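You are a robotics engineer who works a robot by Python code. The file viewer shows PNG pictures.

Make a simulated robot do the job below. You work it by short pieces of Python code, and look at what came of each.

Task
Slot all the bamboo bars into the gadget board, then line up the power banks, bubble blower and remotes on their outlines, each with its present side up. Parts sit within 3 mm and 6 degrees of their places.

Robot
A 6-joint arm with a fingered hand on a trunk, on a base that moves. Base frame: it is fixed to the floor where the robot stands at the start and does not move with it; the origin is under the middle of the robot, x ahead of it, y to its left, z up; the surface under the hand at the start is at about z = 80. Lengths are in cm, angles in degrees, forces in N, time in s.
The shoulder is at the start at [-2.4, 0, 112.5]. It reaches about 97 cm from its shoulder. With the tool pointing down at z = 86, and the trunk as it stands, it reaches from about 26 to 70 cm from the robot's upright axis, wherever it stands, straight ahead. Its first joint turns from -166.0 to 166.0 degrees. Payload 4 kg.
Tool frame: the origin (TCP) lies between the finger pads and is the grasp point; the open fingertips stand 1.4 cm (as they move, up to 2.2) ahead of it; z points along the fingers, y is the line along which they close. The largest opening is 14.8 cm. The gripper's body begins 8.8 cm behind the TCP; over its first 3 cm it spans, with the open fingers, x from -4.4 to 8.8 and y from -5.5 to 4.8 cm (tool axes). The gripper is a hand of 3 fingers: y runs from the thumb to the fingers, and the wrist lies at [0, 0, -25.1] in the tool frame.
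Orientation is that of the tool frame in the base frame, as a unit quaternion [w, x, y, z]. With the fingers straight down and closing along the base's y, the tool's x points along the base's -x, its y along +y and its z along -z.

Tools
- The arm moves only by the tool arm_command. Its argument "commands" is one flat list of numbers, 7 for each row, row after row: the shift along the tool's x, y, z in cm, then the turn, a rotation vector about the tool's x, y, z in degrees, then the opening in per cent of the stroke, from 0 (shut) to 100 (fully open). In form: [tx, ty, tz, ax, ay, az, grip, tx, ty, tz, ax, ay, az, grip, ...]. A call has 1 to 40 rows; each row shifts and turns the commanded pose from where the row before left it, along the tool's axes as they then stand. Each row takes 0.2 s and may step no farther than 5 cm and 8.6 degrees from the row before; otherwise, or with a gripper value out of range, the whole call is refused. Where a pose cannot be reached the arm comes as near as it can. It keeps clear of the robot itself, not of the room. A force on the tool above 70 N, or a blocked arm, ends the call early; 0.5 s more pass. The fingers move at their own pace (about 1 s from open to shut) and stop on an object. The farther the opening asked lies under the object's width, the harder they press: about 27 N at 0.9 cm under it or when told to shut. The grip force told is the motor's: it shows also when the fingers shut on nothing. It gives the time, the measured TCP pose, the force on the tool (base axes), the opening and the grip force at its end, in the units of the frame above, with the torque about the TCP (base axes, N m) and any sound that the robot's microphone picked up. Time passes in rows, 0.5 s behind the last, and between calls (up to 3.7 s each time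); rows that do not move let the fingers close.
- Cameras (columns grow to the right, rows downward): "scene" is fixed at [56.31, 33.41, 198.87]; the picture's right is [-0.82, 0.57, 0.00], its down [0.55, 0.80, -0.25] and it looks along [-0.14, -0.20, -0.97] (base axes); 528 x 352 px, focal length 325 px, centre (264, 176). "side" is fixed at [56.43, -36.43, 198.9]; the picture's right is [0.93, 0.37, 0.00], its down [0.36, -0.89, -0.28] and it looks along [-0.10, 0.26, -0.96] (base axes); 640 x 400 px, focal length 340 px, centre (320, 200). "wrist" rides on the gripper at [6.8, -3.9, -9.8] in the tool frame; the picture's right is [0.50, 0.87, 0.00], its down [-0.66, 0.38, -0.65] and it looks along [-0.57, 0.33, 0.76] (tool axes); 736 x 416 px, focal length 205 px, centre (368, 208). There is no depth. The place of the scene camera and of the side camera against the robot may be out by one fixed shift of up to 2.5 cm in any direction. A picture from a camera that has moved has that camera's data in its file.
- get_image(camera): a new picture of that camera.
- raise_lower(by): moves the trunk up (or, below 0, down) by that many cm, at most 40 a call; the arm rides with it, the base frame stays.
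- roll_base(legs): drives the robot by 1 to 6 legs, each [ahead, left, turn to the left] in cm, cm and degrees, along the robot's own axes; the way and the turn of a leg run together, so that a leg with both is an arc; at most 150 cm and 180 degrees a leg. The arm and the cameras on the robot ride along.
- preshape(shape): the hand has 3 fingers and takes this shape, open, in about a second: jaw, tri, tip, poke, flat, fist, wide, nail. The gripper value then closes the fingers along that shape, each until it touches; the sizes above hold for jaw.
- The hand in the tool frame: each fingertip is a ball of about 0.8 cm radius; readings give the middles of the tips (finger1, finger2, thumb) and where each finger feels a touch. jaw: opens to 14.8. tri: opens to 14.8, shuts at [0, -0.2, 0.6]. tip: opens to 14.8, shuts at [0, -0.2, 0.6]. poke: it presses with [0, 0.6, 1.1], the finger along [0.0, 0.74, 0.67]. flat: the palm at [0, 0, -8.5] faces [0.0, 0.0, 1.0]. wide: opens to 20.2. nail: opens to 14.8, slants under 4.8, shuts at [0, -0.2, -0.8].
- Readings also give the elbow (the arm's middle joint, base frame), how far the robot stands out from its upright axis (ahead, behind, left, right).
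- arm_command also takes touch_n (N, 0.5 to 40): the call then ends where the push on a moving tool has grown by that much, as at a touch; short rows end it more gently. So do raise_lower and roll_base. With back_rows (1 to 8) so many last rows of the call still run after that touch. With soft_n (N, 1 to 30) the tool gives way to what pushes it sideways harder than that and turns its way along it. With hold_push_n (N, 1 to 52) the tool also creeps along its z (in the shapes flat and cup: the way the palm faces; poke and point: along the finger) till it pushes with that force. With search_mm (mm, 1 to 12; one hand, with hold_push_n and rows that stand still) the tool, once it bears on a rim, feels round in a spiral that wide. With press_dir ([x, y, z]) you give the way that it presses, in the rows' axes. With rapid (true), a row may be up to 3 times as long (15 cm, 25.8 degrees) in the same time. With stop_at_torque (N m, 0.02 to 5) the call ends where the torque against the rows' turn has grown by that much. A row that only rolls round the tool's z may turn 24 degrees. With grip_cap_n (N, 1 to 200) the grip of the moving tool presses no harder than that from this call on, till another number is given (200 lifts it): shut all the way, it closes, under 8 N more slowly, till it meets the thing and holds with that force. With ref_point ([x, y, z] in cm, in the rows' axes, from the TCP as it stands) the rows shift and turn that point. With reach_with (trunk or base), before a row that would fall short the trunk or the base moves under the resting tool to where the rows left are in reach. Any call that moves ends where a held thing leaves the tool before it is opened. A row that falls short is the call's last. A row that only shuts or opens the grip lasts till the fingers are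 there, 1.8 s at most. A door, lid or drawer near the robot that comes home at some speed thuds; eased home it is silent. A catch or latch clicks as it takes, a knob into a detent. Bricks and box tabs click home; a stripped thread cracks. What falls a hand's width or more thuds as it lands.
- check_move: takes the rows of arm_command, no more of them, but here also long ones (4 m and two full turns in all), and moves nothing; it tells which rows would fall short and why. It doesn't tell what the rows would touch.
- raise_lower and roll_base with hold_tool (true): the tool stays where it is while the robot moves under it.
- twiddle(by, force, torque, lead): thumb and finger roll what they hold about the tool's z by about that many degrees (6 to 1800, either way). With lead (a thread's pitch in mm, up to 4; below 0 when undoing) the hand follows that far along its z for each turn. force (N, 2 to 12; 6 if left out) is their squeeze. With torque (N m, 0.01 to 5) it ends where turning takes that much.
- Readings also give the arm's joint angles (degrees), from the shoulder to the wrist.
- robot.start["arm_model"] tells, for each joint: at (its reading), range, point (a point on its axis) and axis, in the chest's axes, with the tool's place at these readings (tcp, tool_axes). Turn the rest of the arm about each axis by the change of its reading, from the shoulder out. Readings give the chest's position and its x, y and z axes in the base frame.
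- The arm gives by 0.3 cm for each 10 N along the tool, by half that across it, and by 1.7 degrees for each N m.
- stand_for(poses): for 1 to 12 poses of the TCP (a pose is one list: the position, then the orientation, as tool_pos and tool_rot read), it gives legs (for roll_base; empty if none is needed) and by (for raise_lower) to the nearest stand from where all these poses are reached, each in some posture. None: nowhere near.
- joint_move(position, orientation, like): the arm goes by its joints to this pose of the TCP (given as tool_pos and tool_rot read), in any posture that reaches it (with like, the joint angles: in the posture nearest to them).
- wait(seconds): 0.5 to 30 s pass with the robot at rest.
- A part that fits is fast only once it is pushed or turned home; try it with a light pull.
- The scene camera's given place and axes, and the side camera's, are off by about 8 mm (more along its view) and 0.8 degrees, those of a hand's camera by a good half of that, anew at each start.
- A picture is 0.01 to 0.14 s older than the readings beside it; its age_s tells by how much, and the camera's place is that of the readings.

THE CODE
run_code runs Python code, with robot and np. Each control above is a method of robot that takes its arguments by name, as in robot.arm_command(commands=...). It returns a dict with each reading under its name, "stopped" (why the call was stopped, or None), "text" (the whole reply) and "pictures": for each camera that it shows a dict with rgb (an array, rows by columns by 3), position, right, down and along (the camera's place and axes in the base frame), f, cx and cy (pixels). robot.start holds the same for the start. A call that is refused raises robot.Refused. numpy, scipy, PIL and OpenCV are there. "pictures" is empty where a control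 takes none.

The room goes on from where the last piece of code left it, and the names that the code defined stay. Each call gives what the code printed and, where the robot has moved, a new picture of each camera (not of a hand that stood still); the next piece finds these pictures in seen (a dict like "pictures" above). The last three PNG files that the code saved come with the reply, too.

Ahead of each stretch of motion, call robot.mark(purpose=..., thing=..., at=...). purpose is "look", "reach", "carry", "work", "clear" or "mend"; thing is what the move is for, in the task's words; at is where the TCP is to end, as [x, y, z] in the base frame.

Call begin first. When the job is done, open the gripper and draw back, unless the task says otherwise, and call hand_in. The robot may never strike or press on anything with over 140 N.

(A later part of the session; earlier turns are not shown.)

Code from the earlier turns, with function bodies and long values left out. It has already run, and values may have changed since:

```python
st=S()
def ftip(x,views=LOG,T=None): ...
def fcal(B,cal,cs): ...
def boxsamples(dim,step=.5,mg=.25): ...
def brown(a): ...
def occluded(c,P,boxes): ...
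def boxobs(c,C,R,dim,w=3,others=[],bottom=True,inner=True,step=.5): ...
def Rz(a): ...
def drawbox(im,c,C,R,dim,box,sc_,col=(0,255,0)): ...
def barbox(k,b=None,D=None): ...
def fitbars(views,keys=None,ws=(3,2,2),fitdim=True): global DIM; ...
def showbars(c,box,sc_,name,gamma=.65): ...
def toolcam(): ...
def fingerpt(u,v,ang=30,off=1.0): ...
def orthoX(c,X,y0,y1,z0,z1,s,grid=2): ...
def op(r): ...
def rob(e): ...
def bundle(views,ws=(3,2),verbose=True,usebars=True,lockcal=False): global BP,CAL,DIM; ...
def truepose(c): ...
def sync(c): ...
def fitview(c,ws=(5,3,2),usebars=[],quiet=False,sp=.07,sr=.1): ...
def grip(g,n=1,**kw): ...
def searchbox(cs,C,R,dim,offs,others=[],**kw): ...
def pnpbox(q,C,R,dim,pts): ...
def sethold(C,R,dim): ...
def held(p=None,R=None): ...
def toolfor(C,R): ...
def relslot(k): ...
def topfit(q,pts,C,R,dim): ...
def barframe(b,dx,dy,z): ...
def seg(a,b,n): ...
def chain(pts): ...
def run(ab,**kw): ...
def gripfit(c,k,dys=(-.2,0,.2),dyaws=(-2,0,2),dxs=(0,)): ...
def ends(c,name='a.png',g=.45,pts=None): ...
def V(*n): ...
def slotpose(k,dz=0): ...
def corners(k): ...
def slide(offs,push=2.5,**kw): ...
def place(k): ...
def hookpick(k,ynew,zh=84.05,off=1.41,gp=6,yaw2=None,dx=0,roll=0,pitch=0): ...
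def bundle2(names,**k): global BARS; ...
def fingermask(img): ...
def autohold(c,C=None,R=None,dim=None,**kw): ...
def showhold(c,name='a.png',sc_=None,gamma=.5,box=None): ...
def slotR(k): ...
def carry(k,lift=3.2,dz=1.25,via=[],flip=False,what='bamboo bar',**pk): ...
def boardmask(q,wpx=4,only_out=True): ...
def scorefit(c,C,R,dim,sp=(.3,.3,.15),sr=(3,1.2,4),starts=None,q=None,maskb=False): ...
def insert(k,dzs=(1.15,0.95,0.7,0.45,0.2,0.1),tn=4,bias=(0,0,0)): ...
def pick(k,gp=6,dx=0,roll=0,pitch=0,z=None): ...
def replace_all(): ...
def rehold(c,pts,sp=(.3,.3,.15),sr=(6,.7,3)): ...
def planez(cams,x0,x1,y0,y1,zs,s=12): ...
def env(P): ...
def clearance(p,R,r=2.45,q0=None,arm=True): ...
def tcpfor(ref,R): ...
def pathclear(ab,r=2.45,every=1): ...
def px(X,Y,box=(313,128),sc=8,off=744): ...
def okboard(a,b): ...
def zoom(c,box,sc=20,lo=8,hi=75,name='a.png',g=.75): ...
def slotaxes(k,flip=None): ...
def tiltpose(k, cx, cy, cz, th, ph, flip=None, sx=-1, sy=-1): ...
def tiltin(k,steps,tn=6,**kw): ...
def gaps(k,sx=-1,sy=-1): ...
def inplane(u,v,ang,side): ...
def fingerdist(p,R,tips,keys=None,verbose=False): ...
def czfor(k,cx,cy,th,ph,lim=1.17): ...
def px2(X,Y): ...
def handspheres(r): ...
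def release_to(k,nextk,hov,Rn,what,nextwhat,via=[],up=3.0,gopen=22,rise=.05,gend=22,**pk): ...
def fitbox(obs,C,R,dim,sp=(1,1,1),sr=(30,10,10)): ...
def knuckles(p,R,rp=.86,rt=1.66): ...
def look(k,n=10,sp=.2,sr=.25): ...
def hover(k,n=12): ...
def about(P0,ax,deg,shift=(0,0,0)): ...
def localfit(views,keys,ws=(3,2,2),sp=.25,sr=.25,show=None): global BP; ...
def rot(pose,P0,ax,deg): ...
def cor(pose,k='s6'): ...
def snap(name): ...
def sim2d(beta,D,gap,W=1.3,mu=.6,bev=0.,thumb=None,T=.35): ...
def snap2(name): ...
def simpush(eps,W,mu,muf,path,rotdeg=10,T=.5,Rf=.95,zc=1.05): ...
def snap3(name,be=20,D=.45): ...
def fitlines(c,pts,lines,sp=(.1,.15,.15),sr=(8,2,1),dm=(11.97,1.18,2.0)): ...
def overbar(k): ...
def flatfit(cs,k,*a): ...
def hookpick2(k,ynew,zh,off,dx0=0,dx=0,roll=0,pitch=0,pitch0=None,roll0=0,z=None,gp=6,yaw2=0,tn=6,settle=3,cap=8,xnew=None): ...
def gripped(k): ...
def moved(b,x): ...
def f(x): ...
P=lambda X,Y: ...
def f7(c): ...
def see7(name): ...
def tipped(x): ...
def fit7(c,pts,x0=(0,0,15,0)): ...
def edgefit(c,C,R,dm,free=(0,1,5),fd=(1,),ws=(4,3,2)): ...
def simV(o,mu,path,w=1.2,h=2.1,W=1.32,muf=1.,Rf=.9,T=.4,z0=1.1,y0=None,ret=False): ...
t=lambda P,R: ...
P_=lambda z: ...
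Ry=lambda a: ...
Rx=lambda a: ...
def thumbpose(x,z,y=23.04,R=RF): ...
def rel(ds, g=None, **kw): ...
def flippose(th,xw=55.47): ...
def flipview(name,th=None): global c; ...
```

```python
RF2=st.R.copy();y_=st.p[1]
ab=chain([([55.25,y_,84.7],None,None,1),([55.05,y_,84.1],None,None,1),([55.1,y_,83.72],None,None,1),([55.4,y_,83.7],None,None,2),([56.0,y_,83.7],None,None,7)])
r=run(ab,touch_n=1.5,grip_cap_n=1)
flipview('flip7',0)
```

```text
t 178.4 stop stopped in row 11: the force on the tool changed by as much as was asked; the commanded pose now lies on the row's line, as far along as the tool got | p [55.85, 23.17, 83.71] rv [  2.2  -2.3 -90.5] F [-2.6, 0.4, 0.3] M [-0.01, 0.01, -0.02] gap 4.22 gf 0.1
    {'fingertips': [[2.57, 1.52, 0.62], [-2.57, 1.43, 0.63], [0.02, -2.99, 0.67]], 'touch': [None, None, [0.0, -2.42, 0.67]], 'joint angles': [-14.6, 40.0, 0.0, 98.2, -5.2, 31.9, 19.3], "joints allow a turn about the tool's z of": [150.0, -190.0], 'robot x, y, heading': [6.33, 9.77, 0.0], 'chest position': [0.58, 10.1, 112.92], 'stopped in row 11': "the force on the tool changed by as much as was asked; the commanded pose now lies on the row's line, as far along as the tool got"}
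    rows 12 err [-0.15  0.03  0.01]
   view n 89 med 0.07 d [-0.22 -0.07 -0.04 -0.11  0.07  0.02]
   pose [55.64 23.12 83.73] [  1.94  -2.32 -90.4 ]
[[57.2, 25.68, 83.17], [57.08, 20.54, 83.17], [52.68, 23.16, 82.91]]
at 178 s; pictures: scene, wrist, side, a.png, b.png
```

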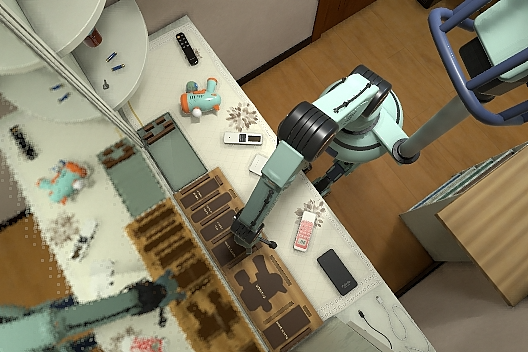

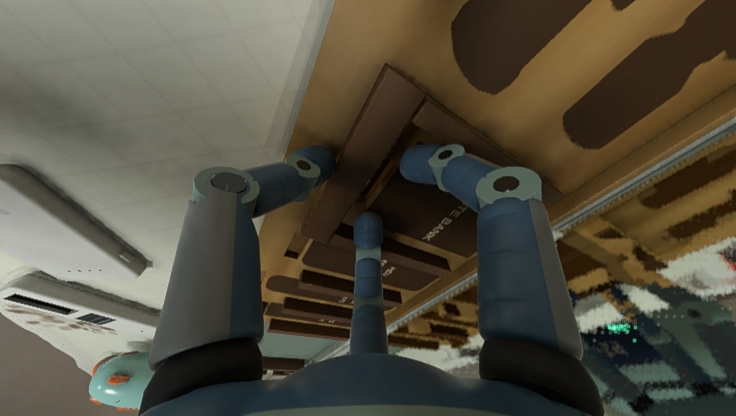

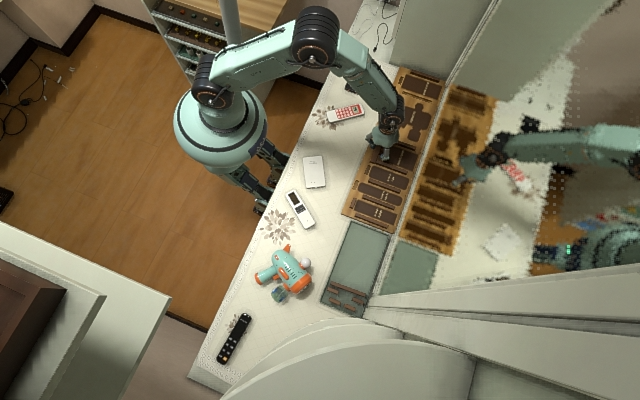

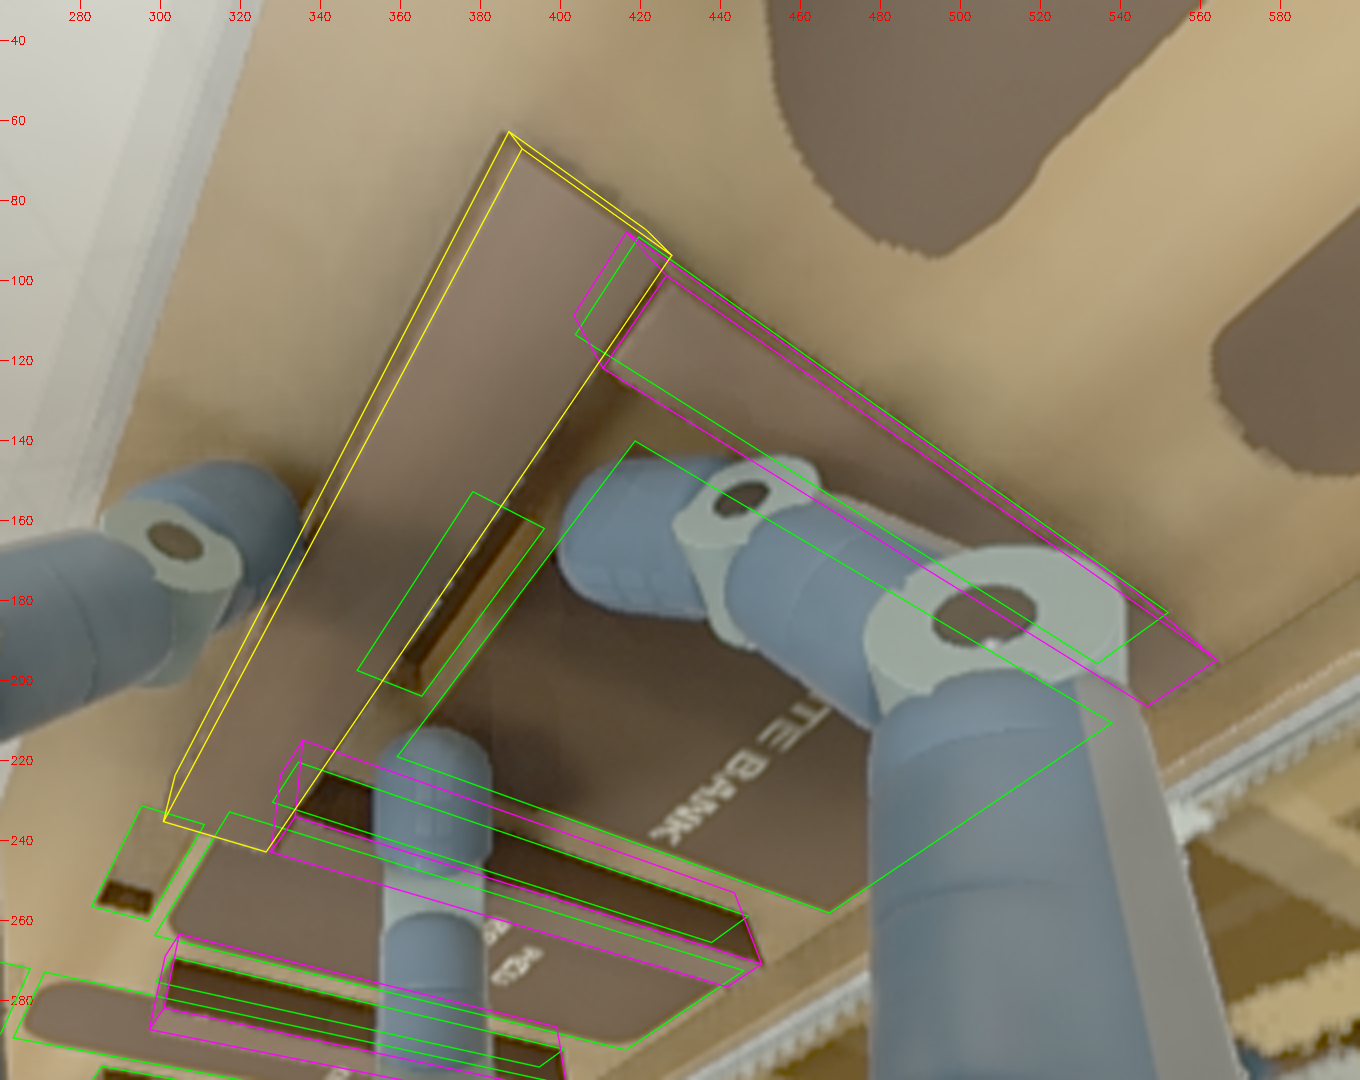

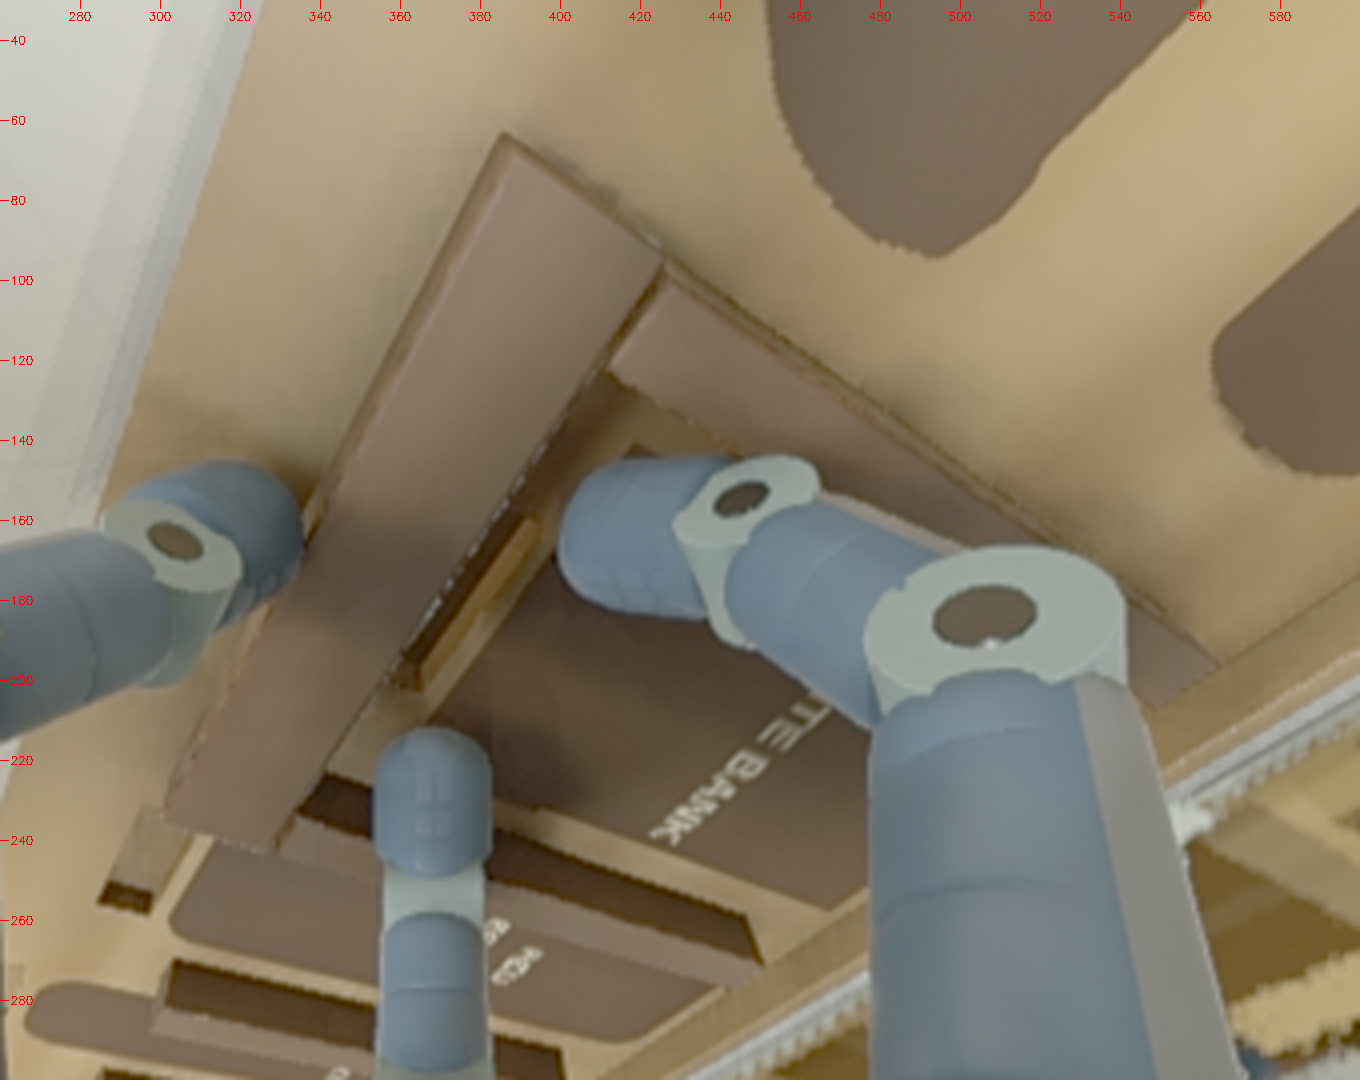

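```python
r=rel([(-.03,0,.12),(-.04,0,.26),(-.03,0,.4),(0,0,.52),(0,0,.52),(0,0,.52)])
flipview('flip8',16)
```

```text
t 179.8 stop None | p [55.86, 23.31, 84.26] rv [  2.2  -2.3 -90.5] F [-1.9, -0.2, 0.8] M [-0.03, 0.03, -0.01] gap 4.37 gf 0.0
    {'mean force': [-2.33, -0.24, 0.55], 'fingertips': [[2.57, 1.52, 0.62], [-2.57, 1.43, 0.63], [0.01, -2.92, 0.58]], 'touch': [None, None, [0.04, -2.4, 0.78]], 'joint angles': [-14.6, 39.4, 0.0, 98.3, -5.1, 32.3, 19.3], "joints allow a turn about the tool's z of": [150.0, -190.0], 'robot x, y, heading': [6.33, 9.77, 0.0], 'chest position': [0.58, 10.1, 112.92]}
    rows 6 err [0.22 0.19 0.01]
   view n 92 med 0.07 d [-0.19 -0.18 -0.05 -0.09  0.02  0.04]
   pose [55.6  23.15 84.23] [  2.    -2.35 -90.37]
[[57.17, 25.71, 83.68], [57.04, 20.57, 83.68], [52.71, 23.18, 83.51]]
at 180 s; pictures: scene, wrist, side, a.png, b.png
```

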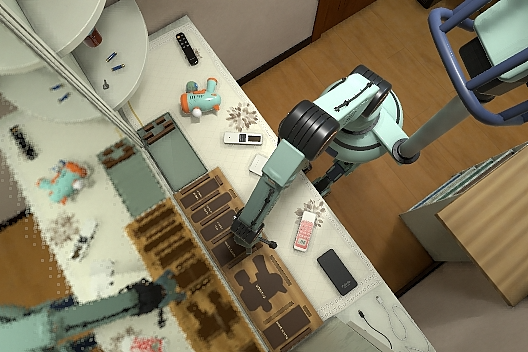

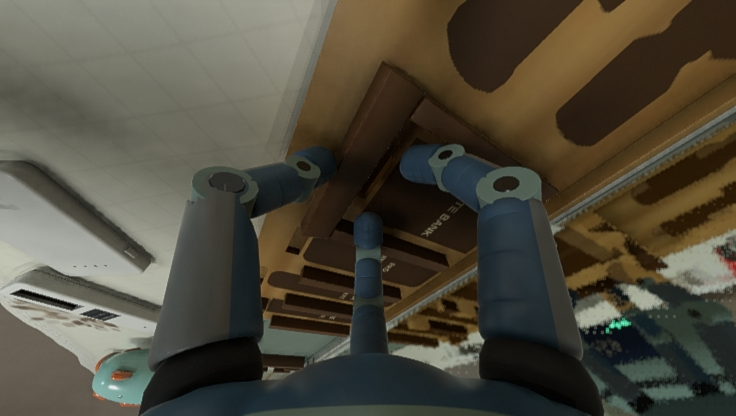

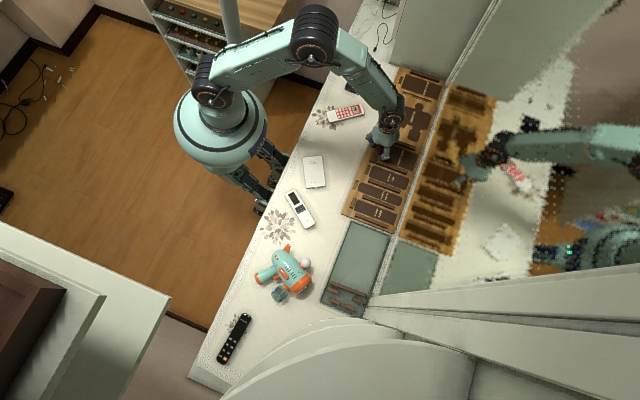

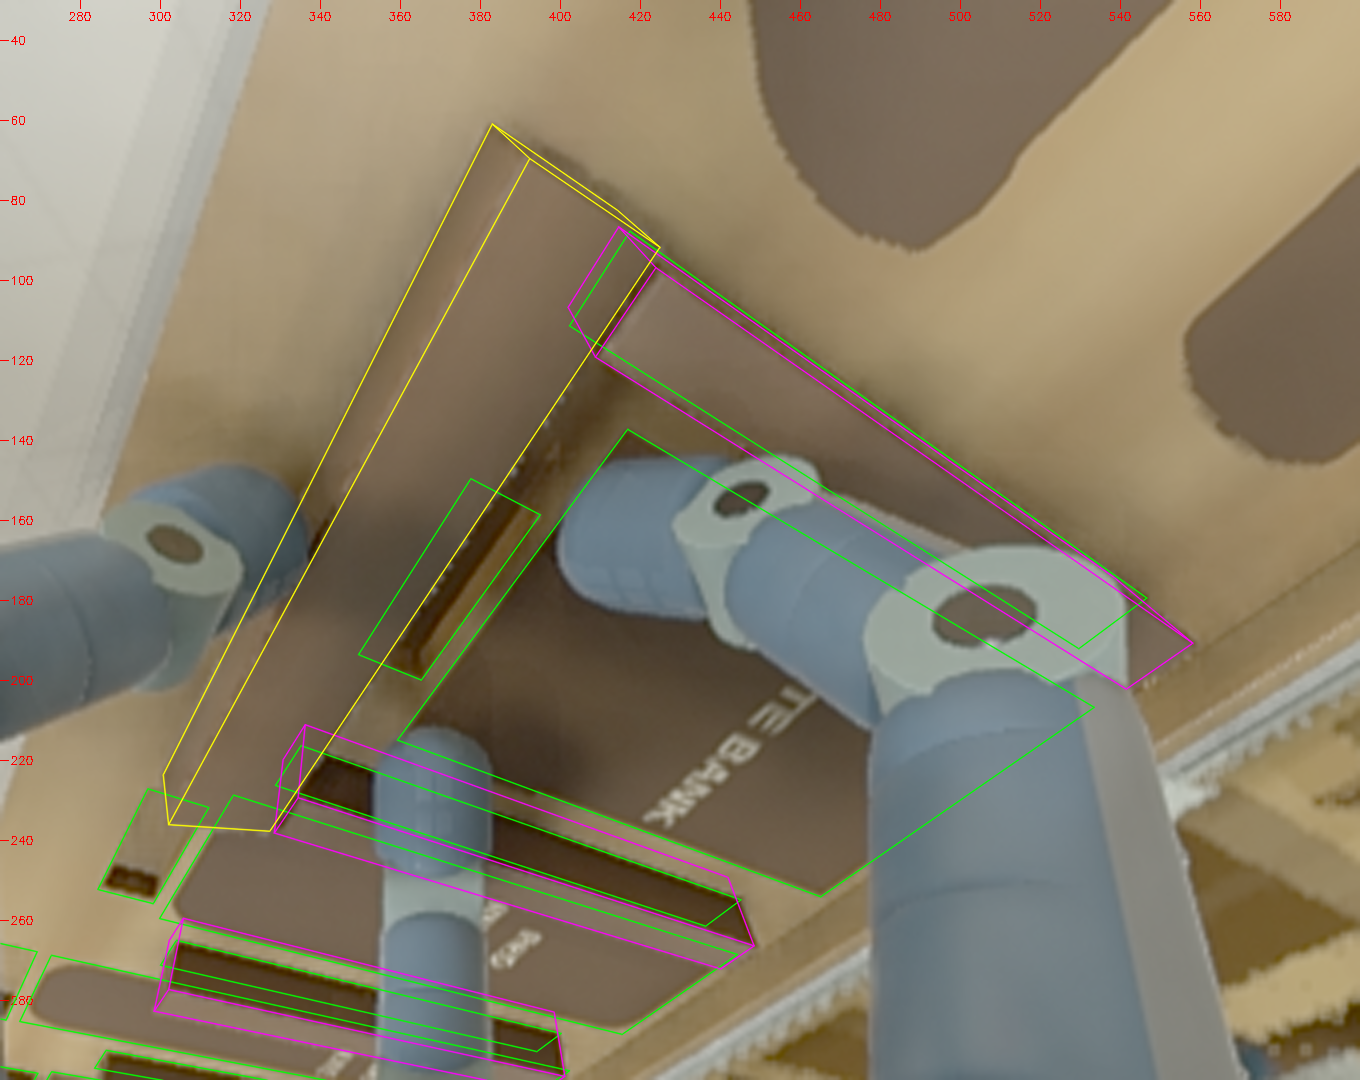

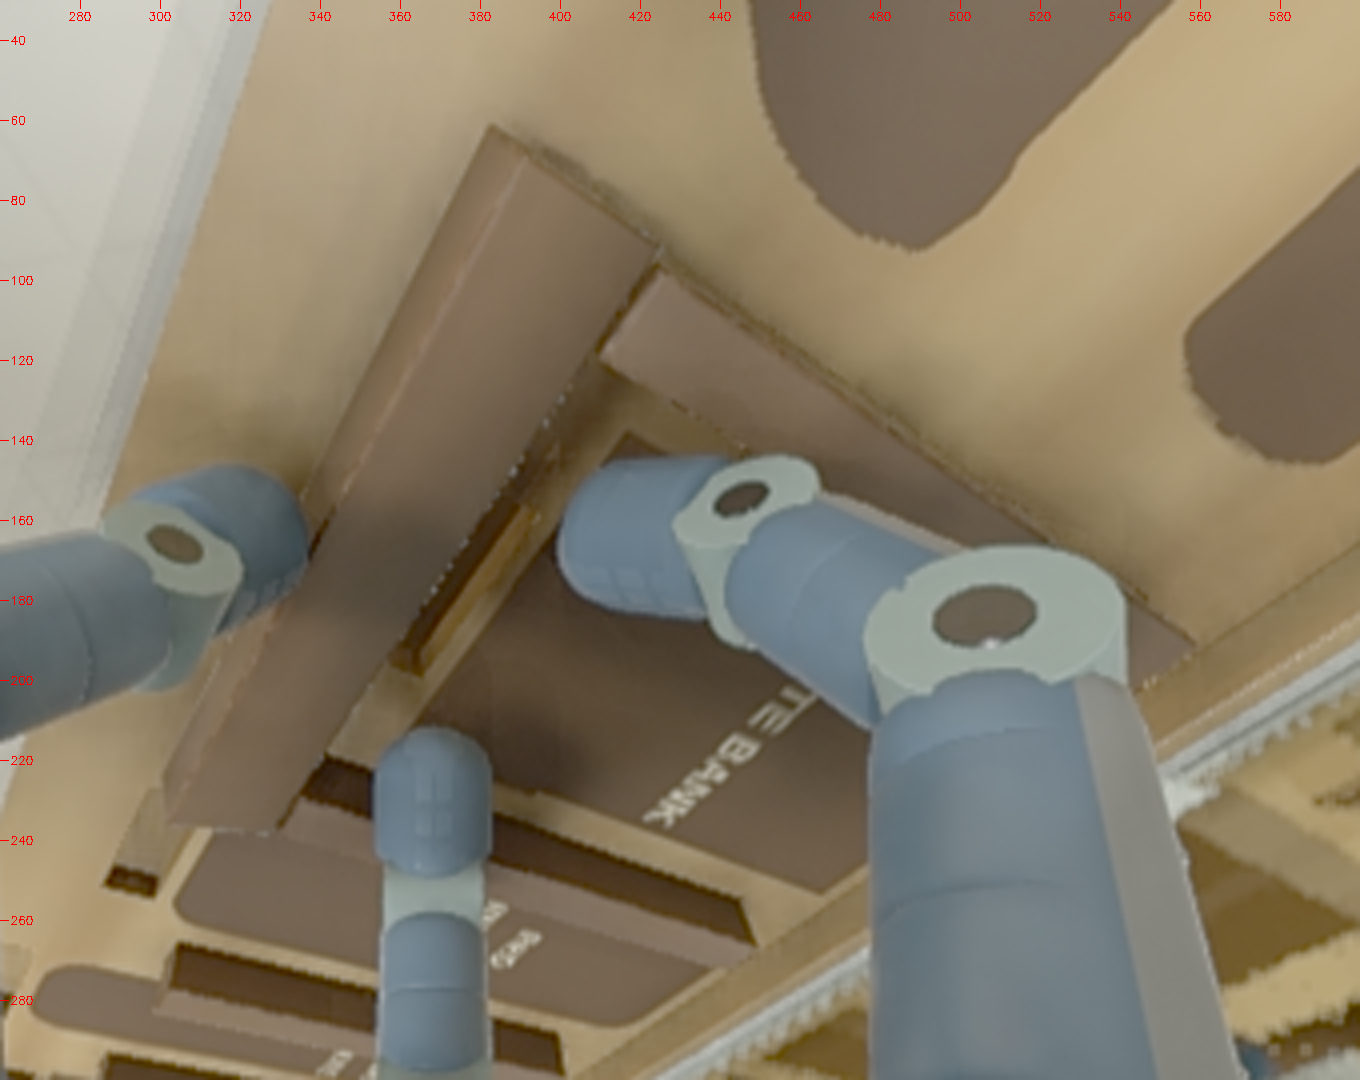

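```python
r=rel([(.1,0,.05),(.18,0,.17),(.23,0,.3),(.28,0,.43),(.28,0,.43),(.28,0,.43)])
flipview('flip9',30)
```

```text
t 181.0 stop None | p [56.2, 23.36, 84.79] rv [  2.   -2.2 -90.5] F [-4.1, -0.1, 1.6] M [0.01, 0.08, 0.02] gap 4.42 gf 0.1
    {'mean force': [-3.82, 0.34, 1.45], 'fingertips': [[2.57, 1.52, 0.62], [-2.57, 1.43, 0.63], [0.0, -2.99, 0.51]], 'touch': [None, None, [0.07, -2.52, 0.88]], 'joint angles': [-14.5, 39.1, 0.0, 97.7, -4.9, 33.3, 19.0], "joints allow a turn about the tool's z of": [150.0, -190.0], 'robot x, y, heading': [6.33, 9.77, 0.0], 'chest position': [0.56, 10.1, 112.92]}
    rows 6 err [0.32 0.21 0.13]
   view n 95 med 0.06 d [-0.24 -0.13  0.05 -0.07  0.05  0.03]
   pose [55.9  23.12 84.78] [  1.89  -2.25 -90.43]
[[57.46, 25.68, 84.23], [57.33, 20.54, 84.23], [52.93, 23.14, 84.14]]
at 181 s; pictures: scene, wrist, side, a.png, b.png
```

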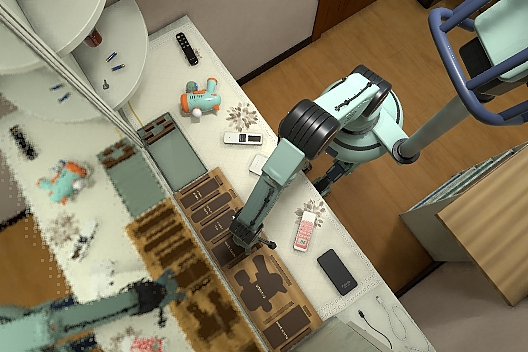

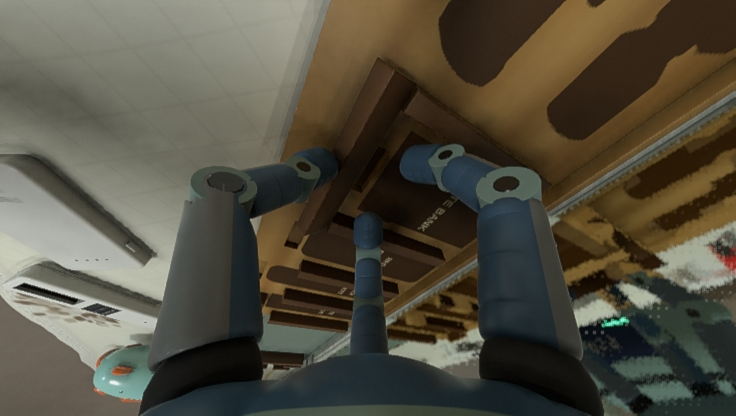

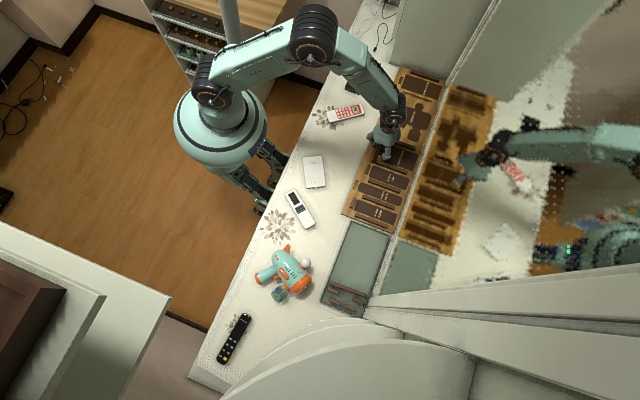

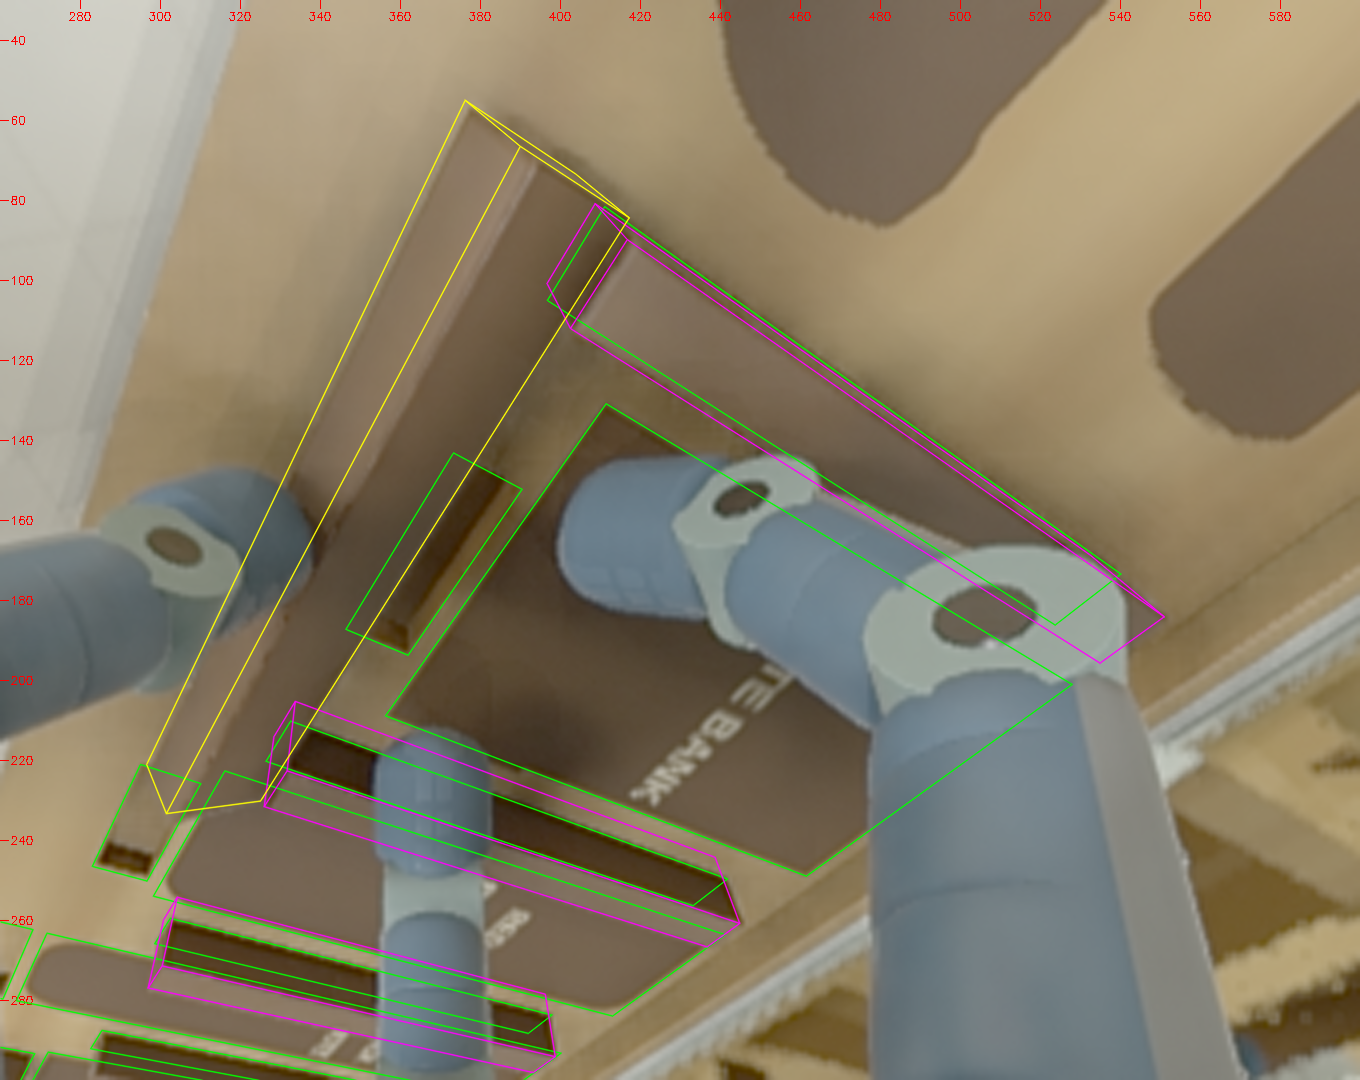

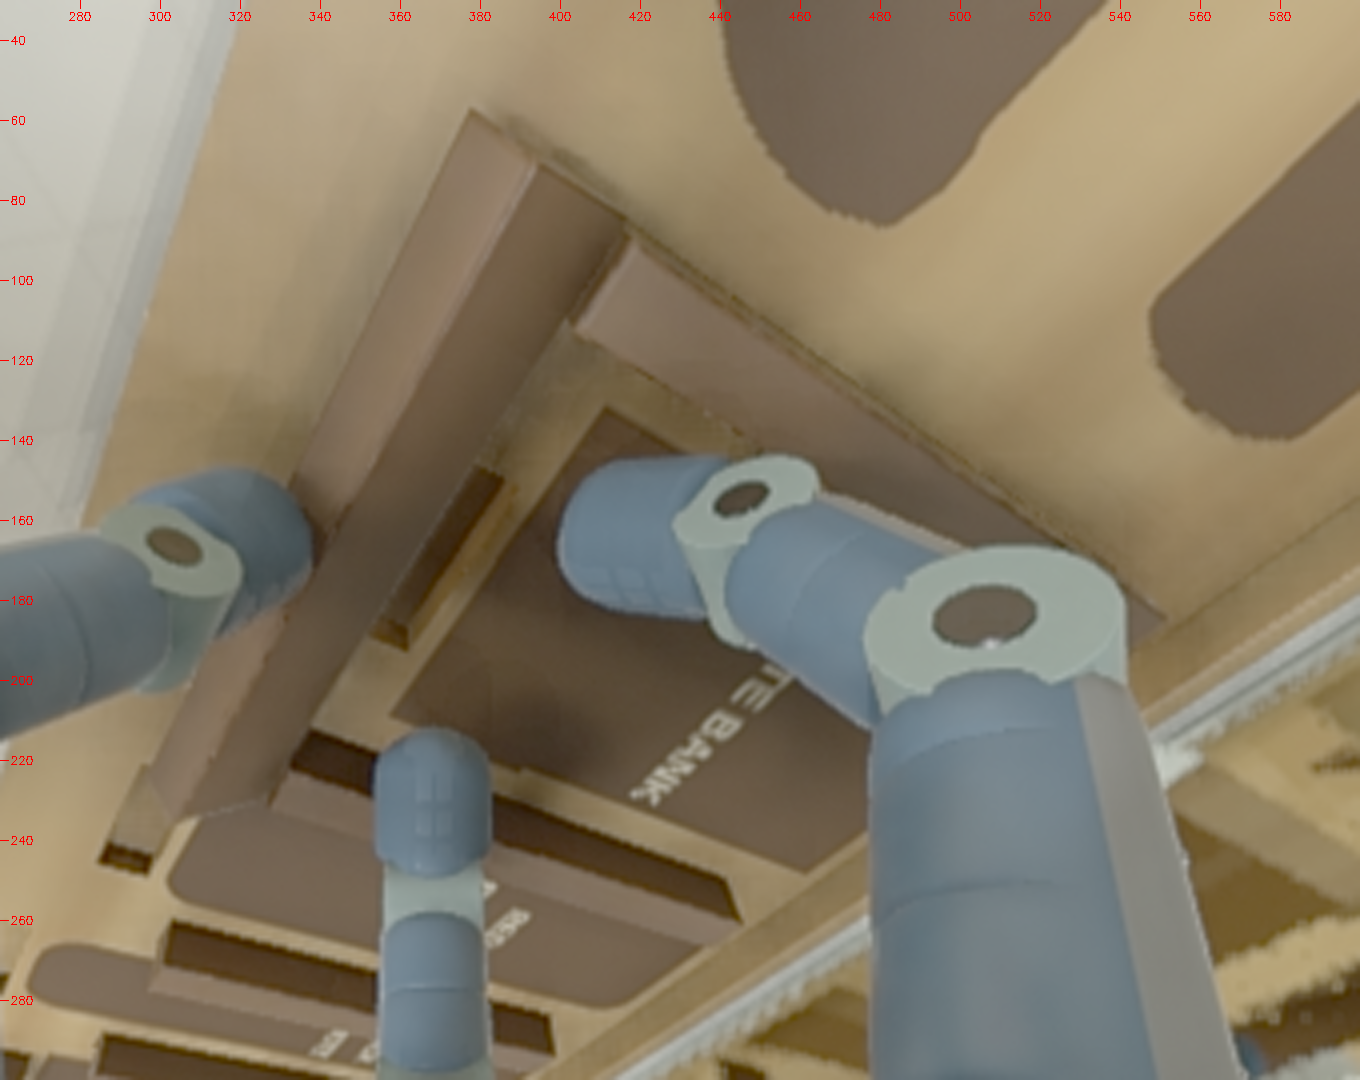

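```python
r=rel([(.09,0,.09),(.19,0,.18),(.3,0,.27),(.42,0,.35),(.54,0,.42),(.54,0,.42),(.54,0,.42)])
flipview('flip10',90)
```

```text
t 182.9 stop None | p [56.65, 23.32, 85.08] rv [  1.9  -2.2 -90.6] F [-3.6, -0.3, 3.5] M [-0.01, 0.12, 0.02] gap 4.31 gf 0.0
    {'mean force': [-3.52, -0.31, 4.11], 'fingertips': [[2.57, 1.52, 0.62], [-2.57, 1.43, 0.63], [0.03, -2.9, 0.56]], 'touch': [None, None, [0.04, -2.59, 1.13]], 'joint angles': [-14.4, 39.2, 0.0, 96.3, -4.6, 34.7, 18.6], "joints allow a turn about the tool's z of": [150.0, -190.0], 'robot x, y, heading': [6.33, 9.77, 0.0], 'chest position': [0.55, 10.09, 112.92]}
    rows 7 err [ 0.21  0.2  -0.12]
   view n 94 med 0.05 d [-0.25 -0.23  0.12 -0.06  0.08  0.03]
   pose [56.41 23.13 85.23] [  1.8   -2.17 -90.45]
[[57.98, 25.68, 84.67], [57.85, 20.54, 84.67], [53.54, 23.18, 84.54]]
at 183 s; pictures: scene, wrist, side, a.png, b.png
```

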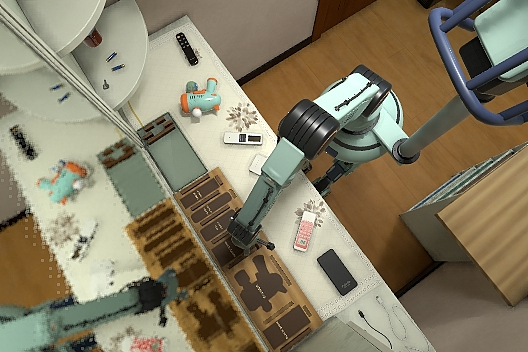

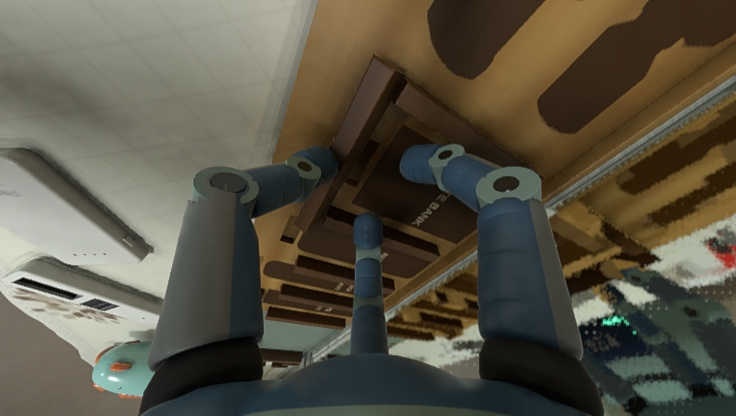

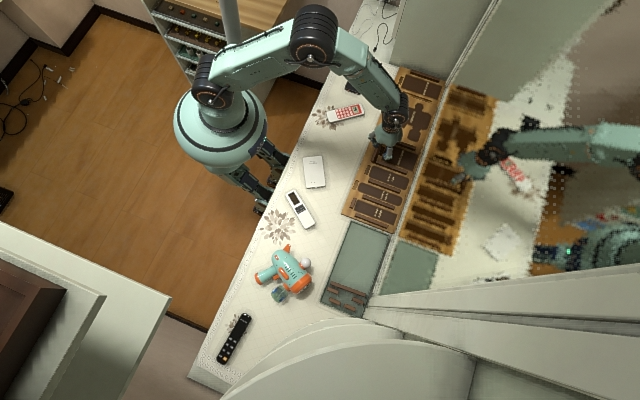

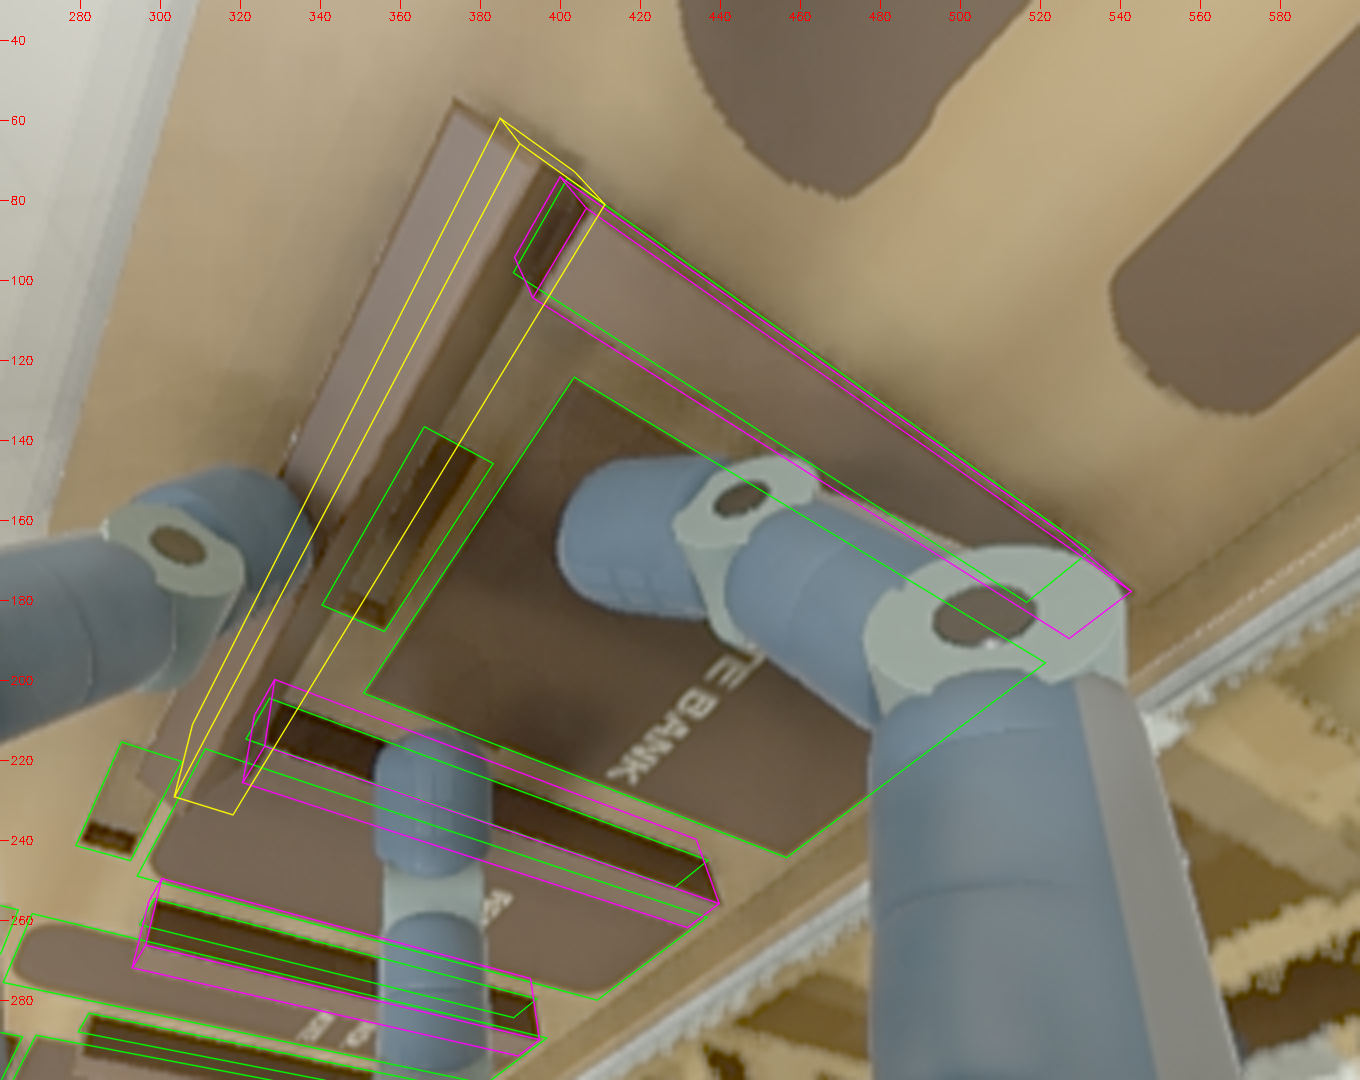

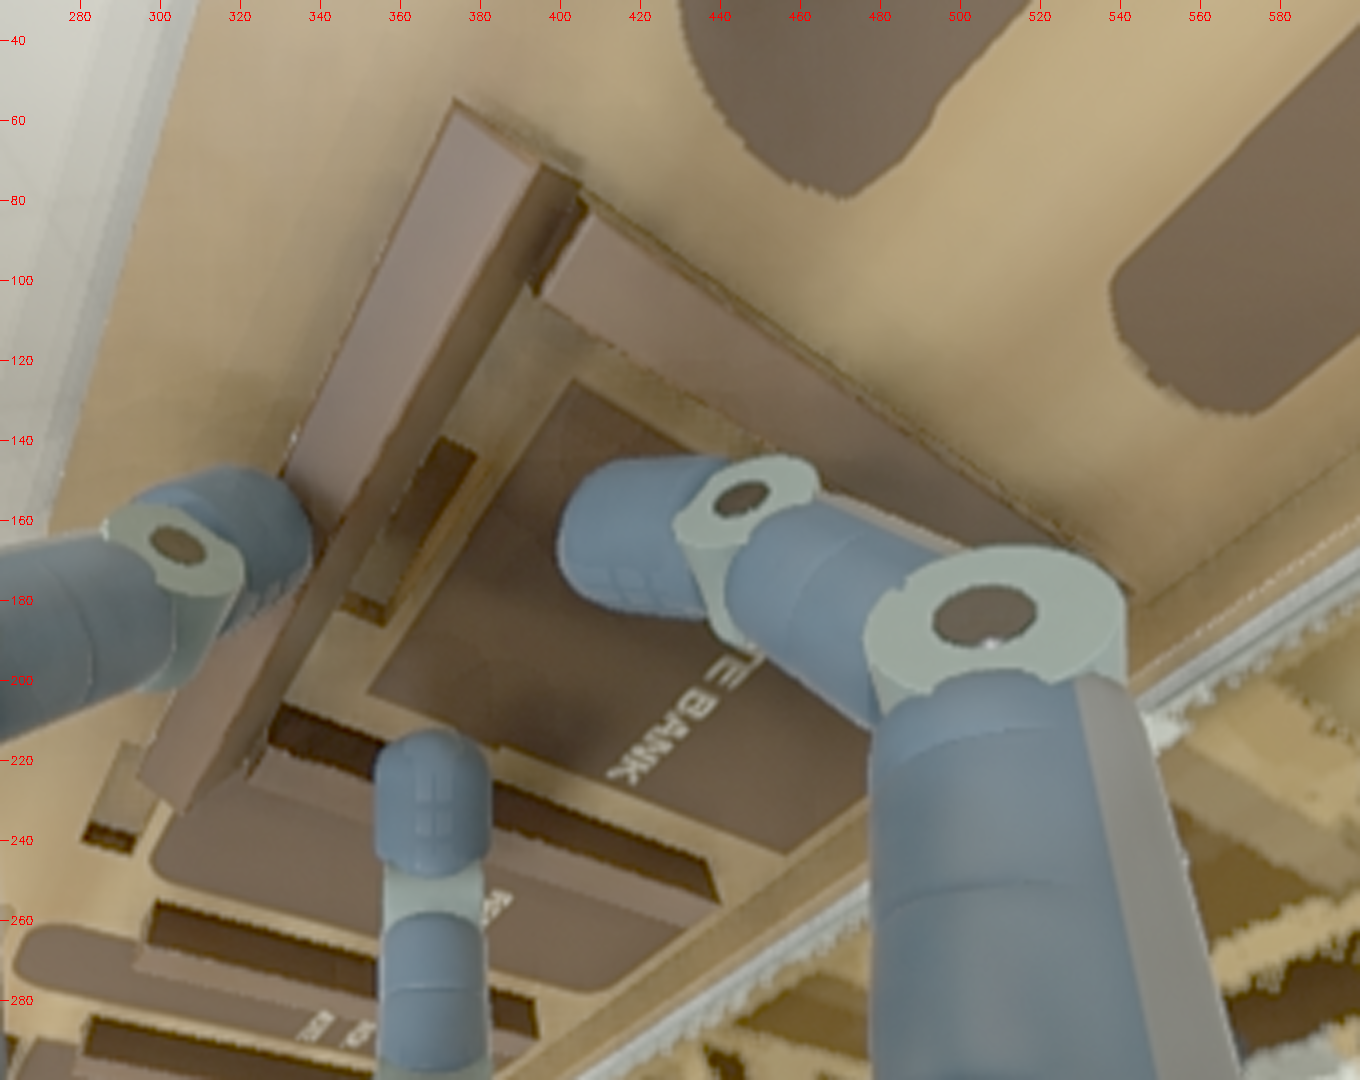

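```python
r=rel([(.14,0,.07),(.3,0,.13),(.45,0,.2),(.55,0,.32),(.5,0,.55)])
flipview('flip11',90)
```

```text
t 184.4 stop None | p [57.38, 23.25, 85.74] rv [  2.2  -2.4 -90.6] F [-1.6, -0.6, -0.7] M [0.0, -0.02, 0.0] gap 4.47 gf 0.0
    {'fingertips': [[2.57, 1.52, 0.62], [-2.57, 1.43, 0.63], [0.0, -2.97, 0.54]], 'joint angles': [-14.3, 39.2, 0.0, 95.2, -4.6, 35.5, 18.4], "joints allow a turn about the tool's z of": [150.0, -190.0], 'robot x, y, heading': [6.33, 9.77, 0.0], 'chest position': [0.61, 10.1, 112.92]}
    rows 5 err [ 0.47  0.12 -0.04]
   view n 97 med 0.07 d [-0.3  -0.15 -0.03 -0.09 -0.01  0.02]
   pose [57.07 23.12 85.62] [  2.09  -2.46 -90.48]
[[58.65, 25.67, 85.07], [58.51, 20.53, 85.07], [54.14, 23.14, 84.93]]
at 184 s; pictures: scene, wrist, side, a.png, b.png
```

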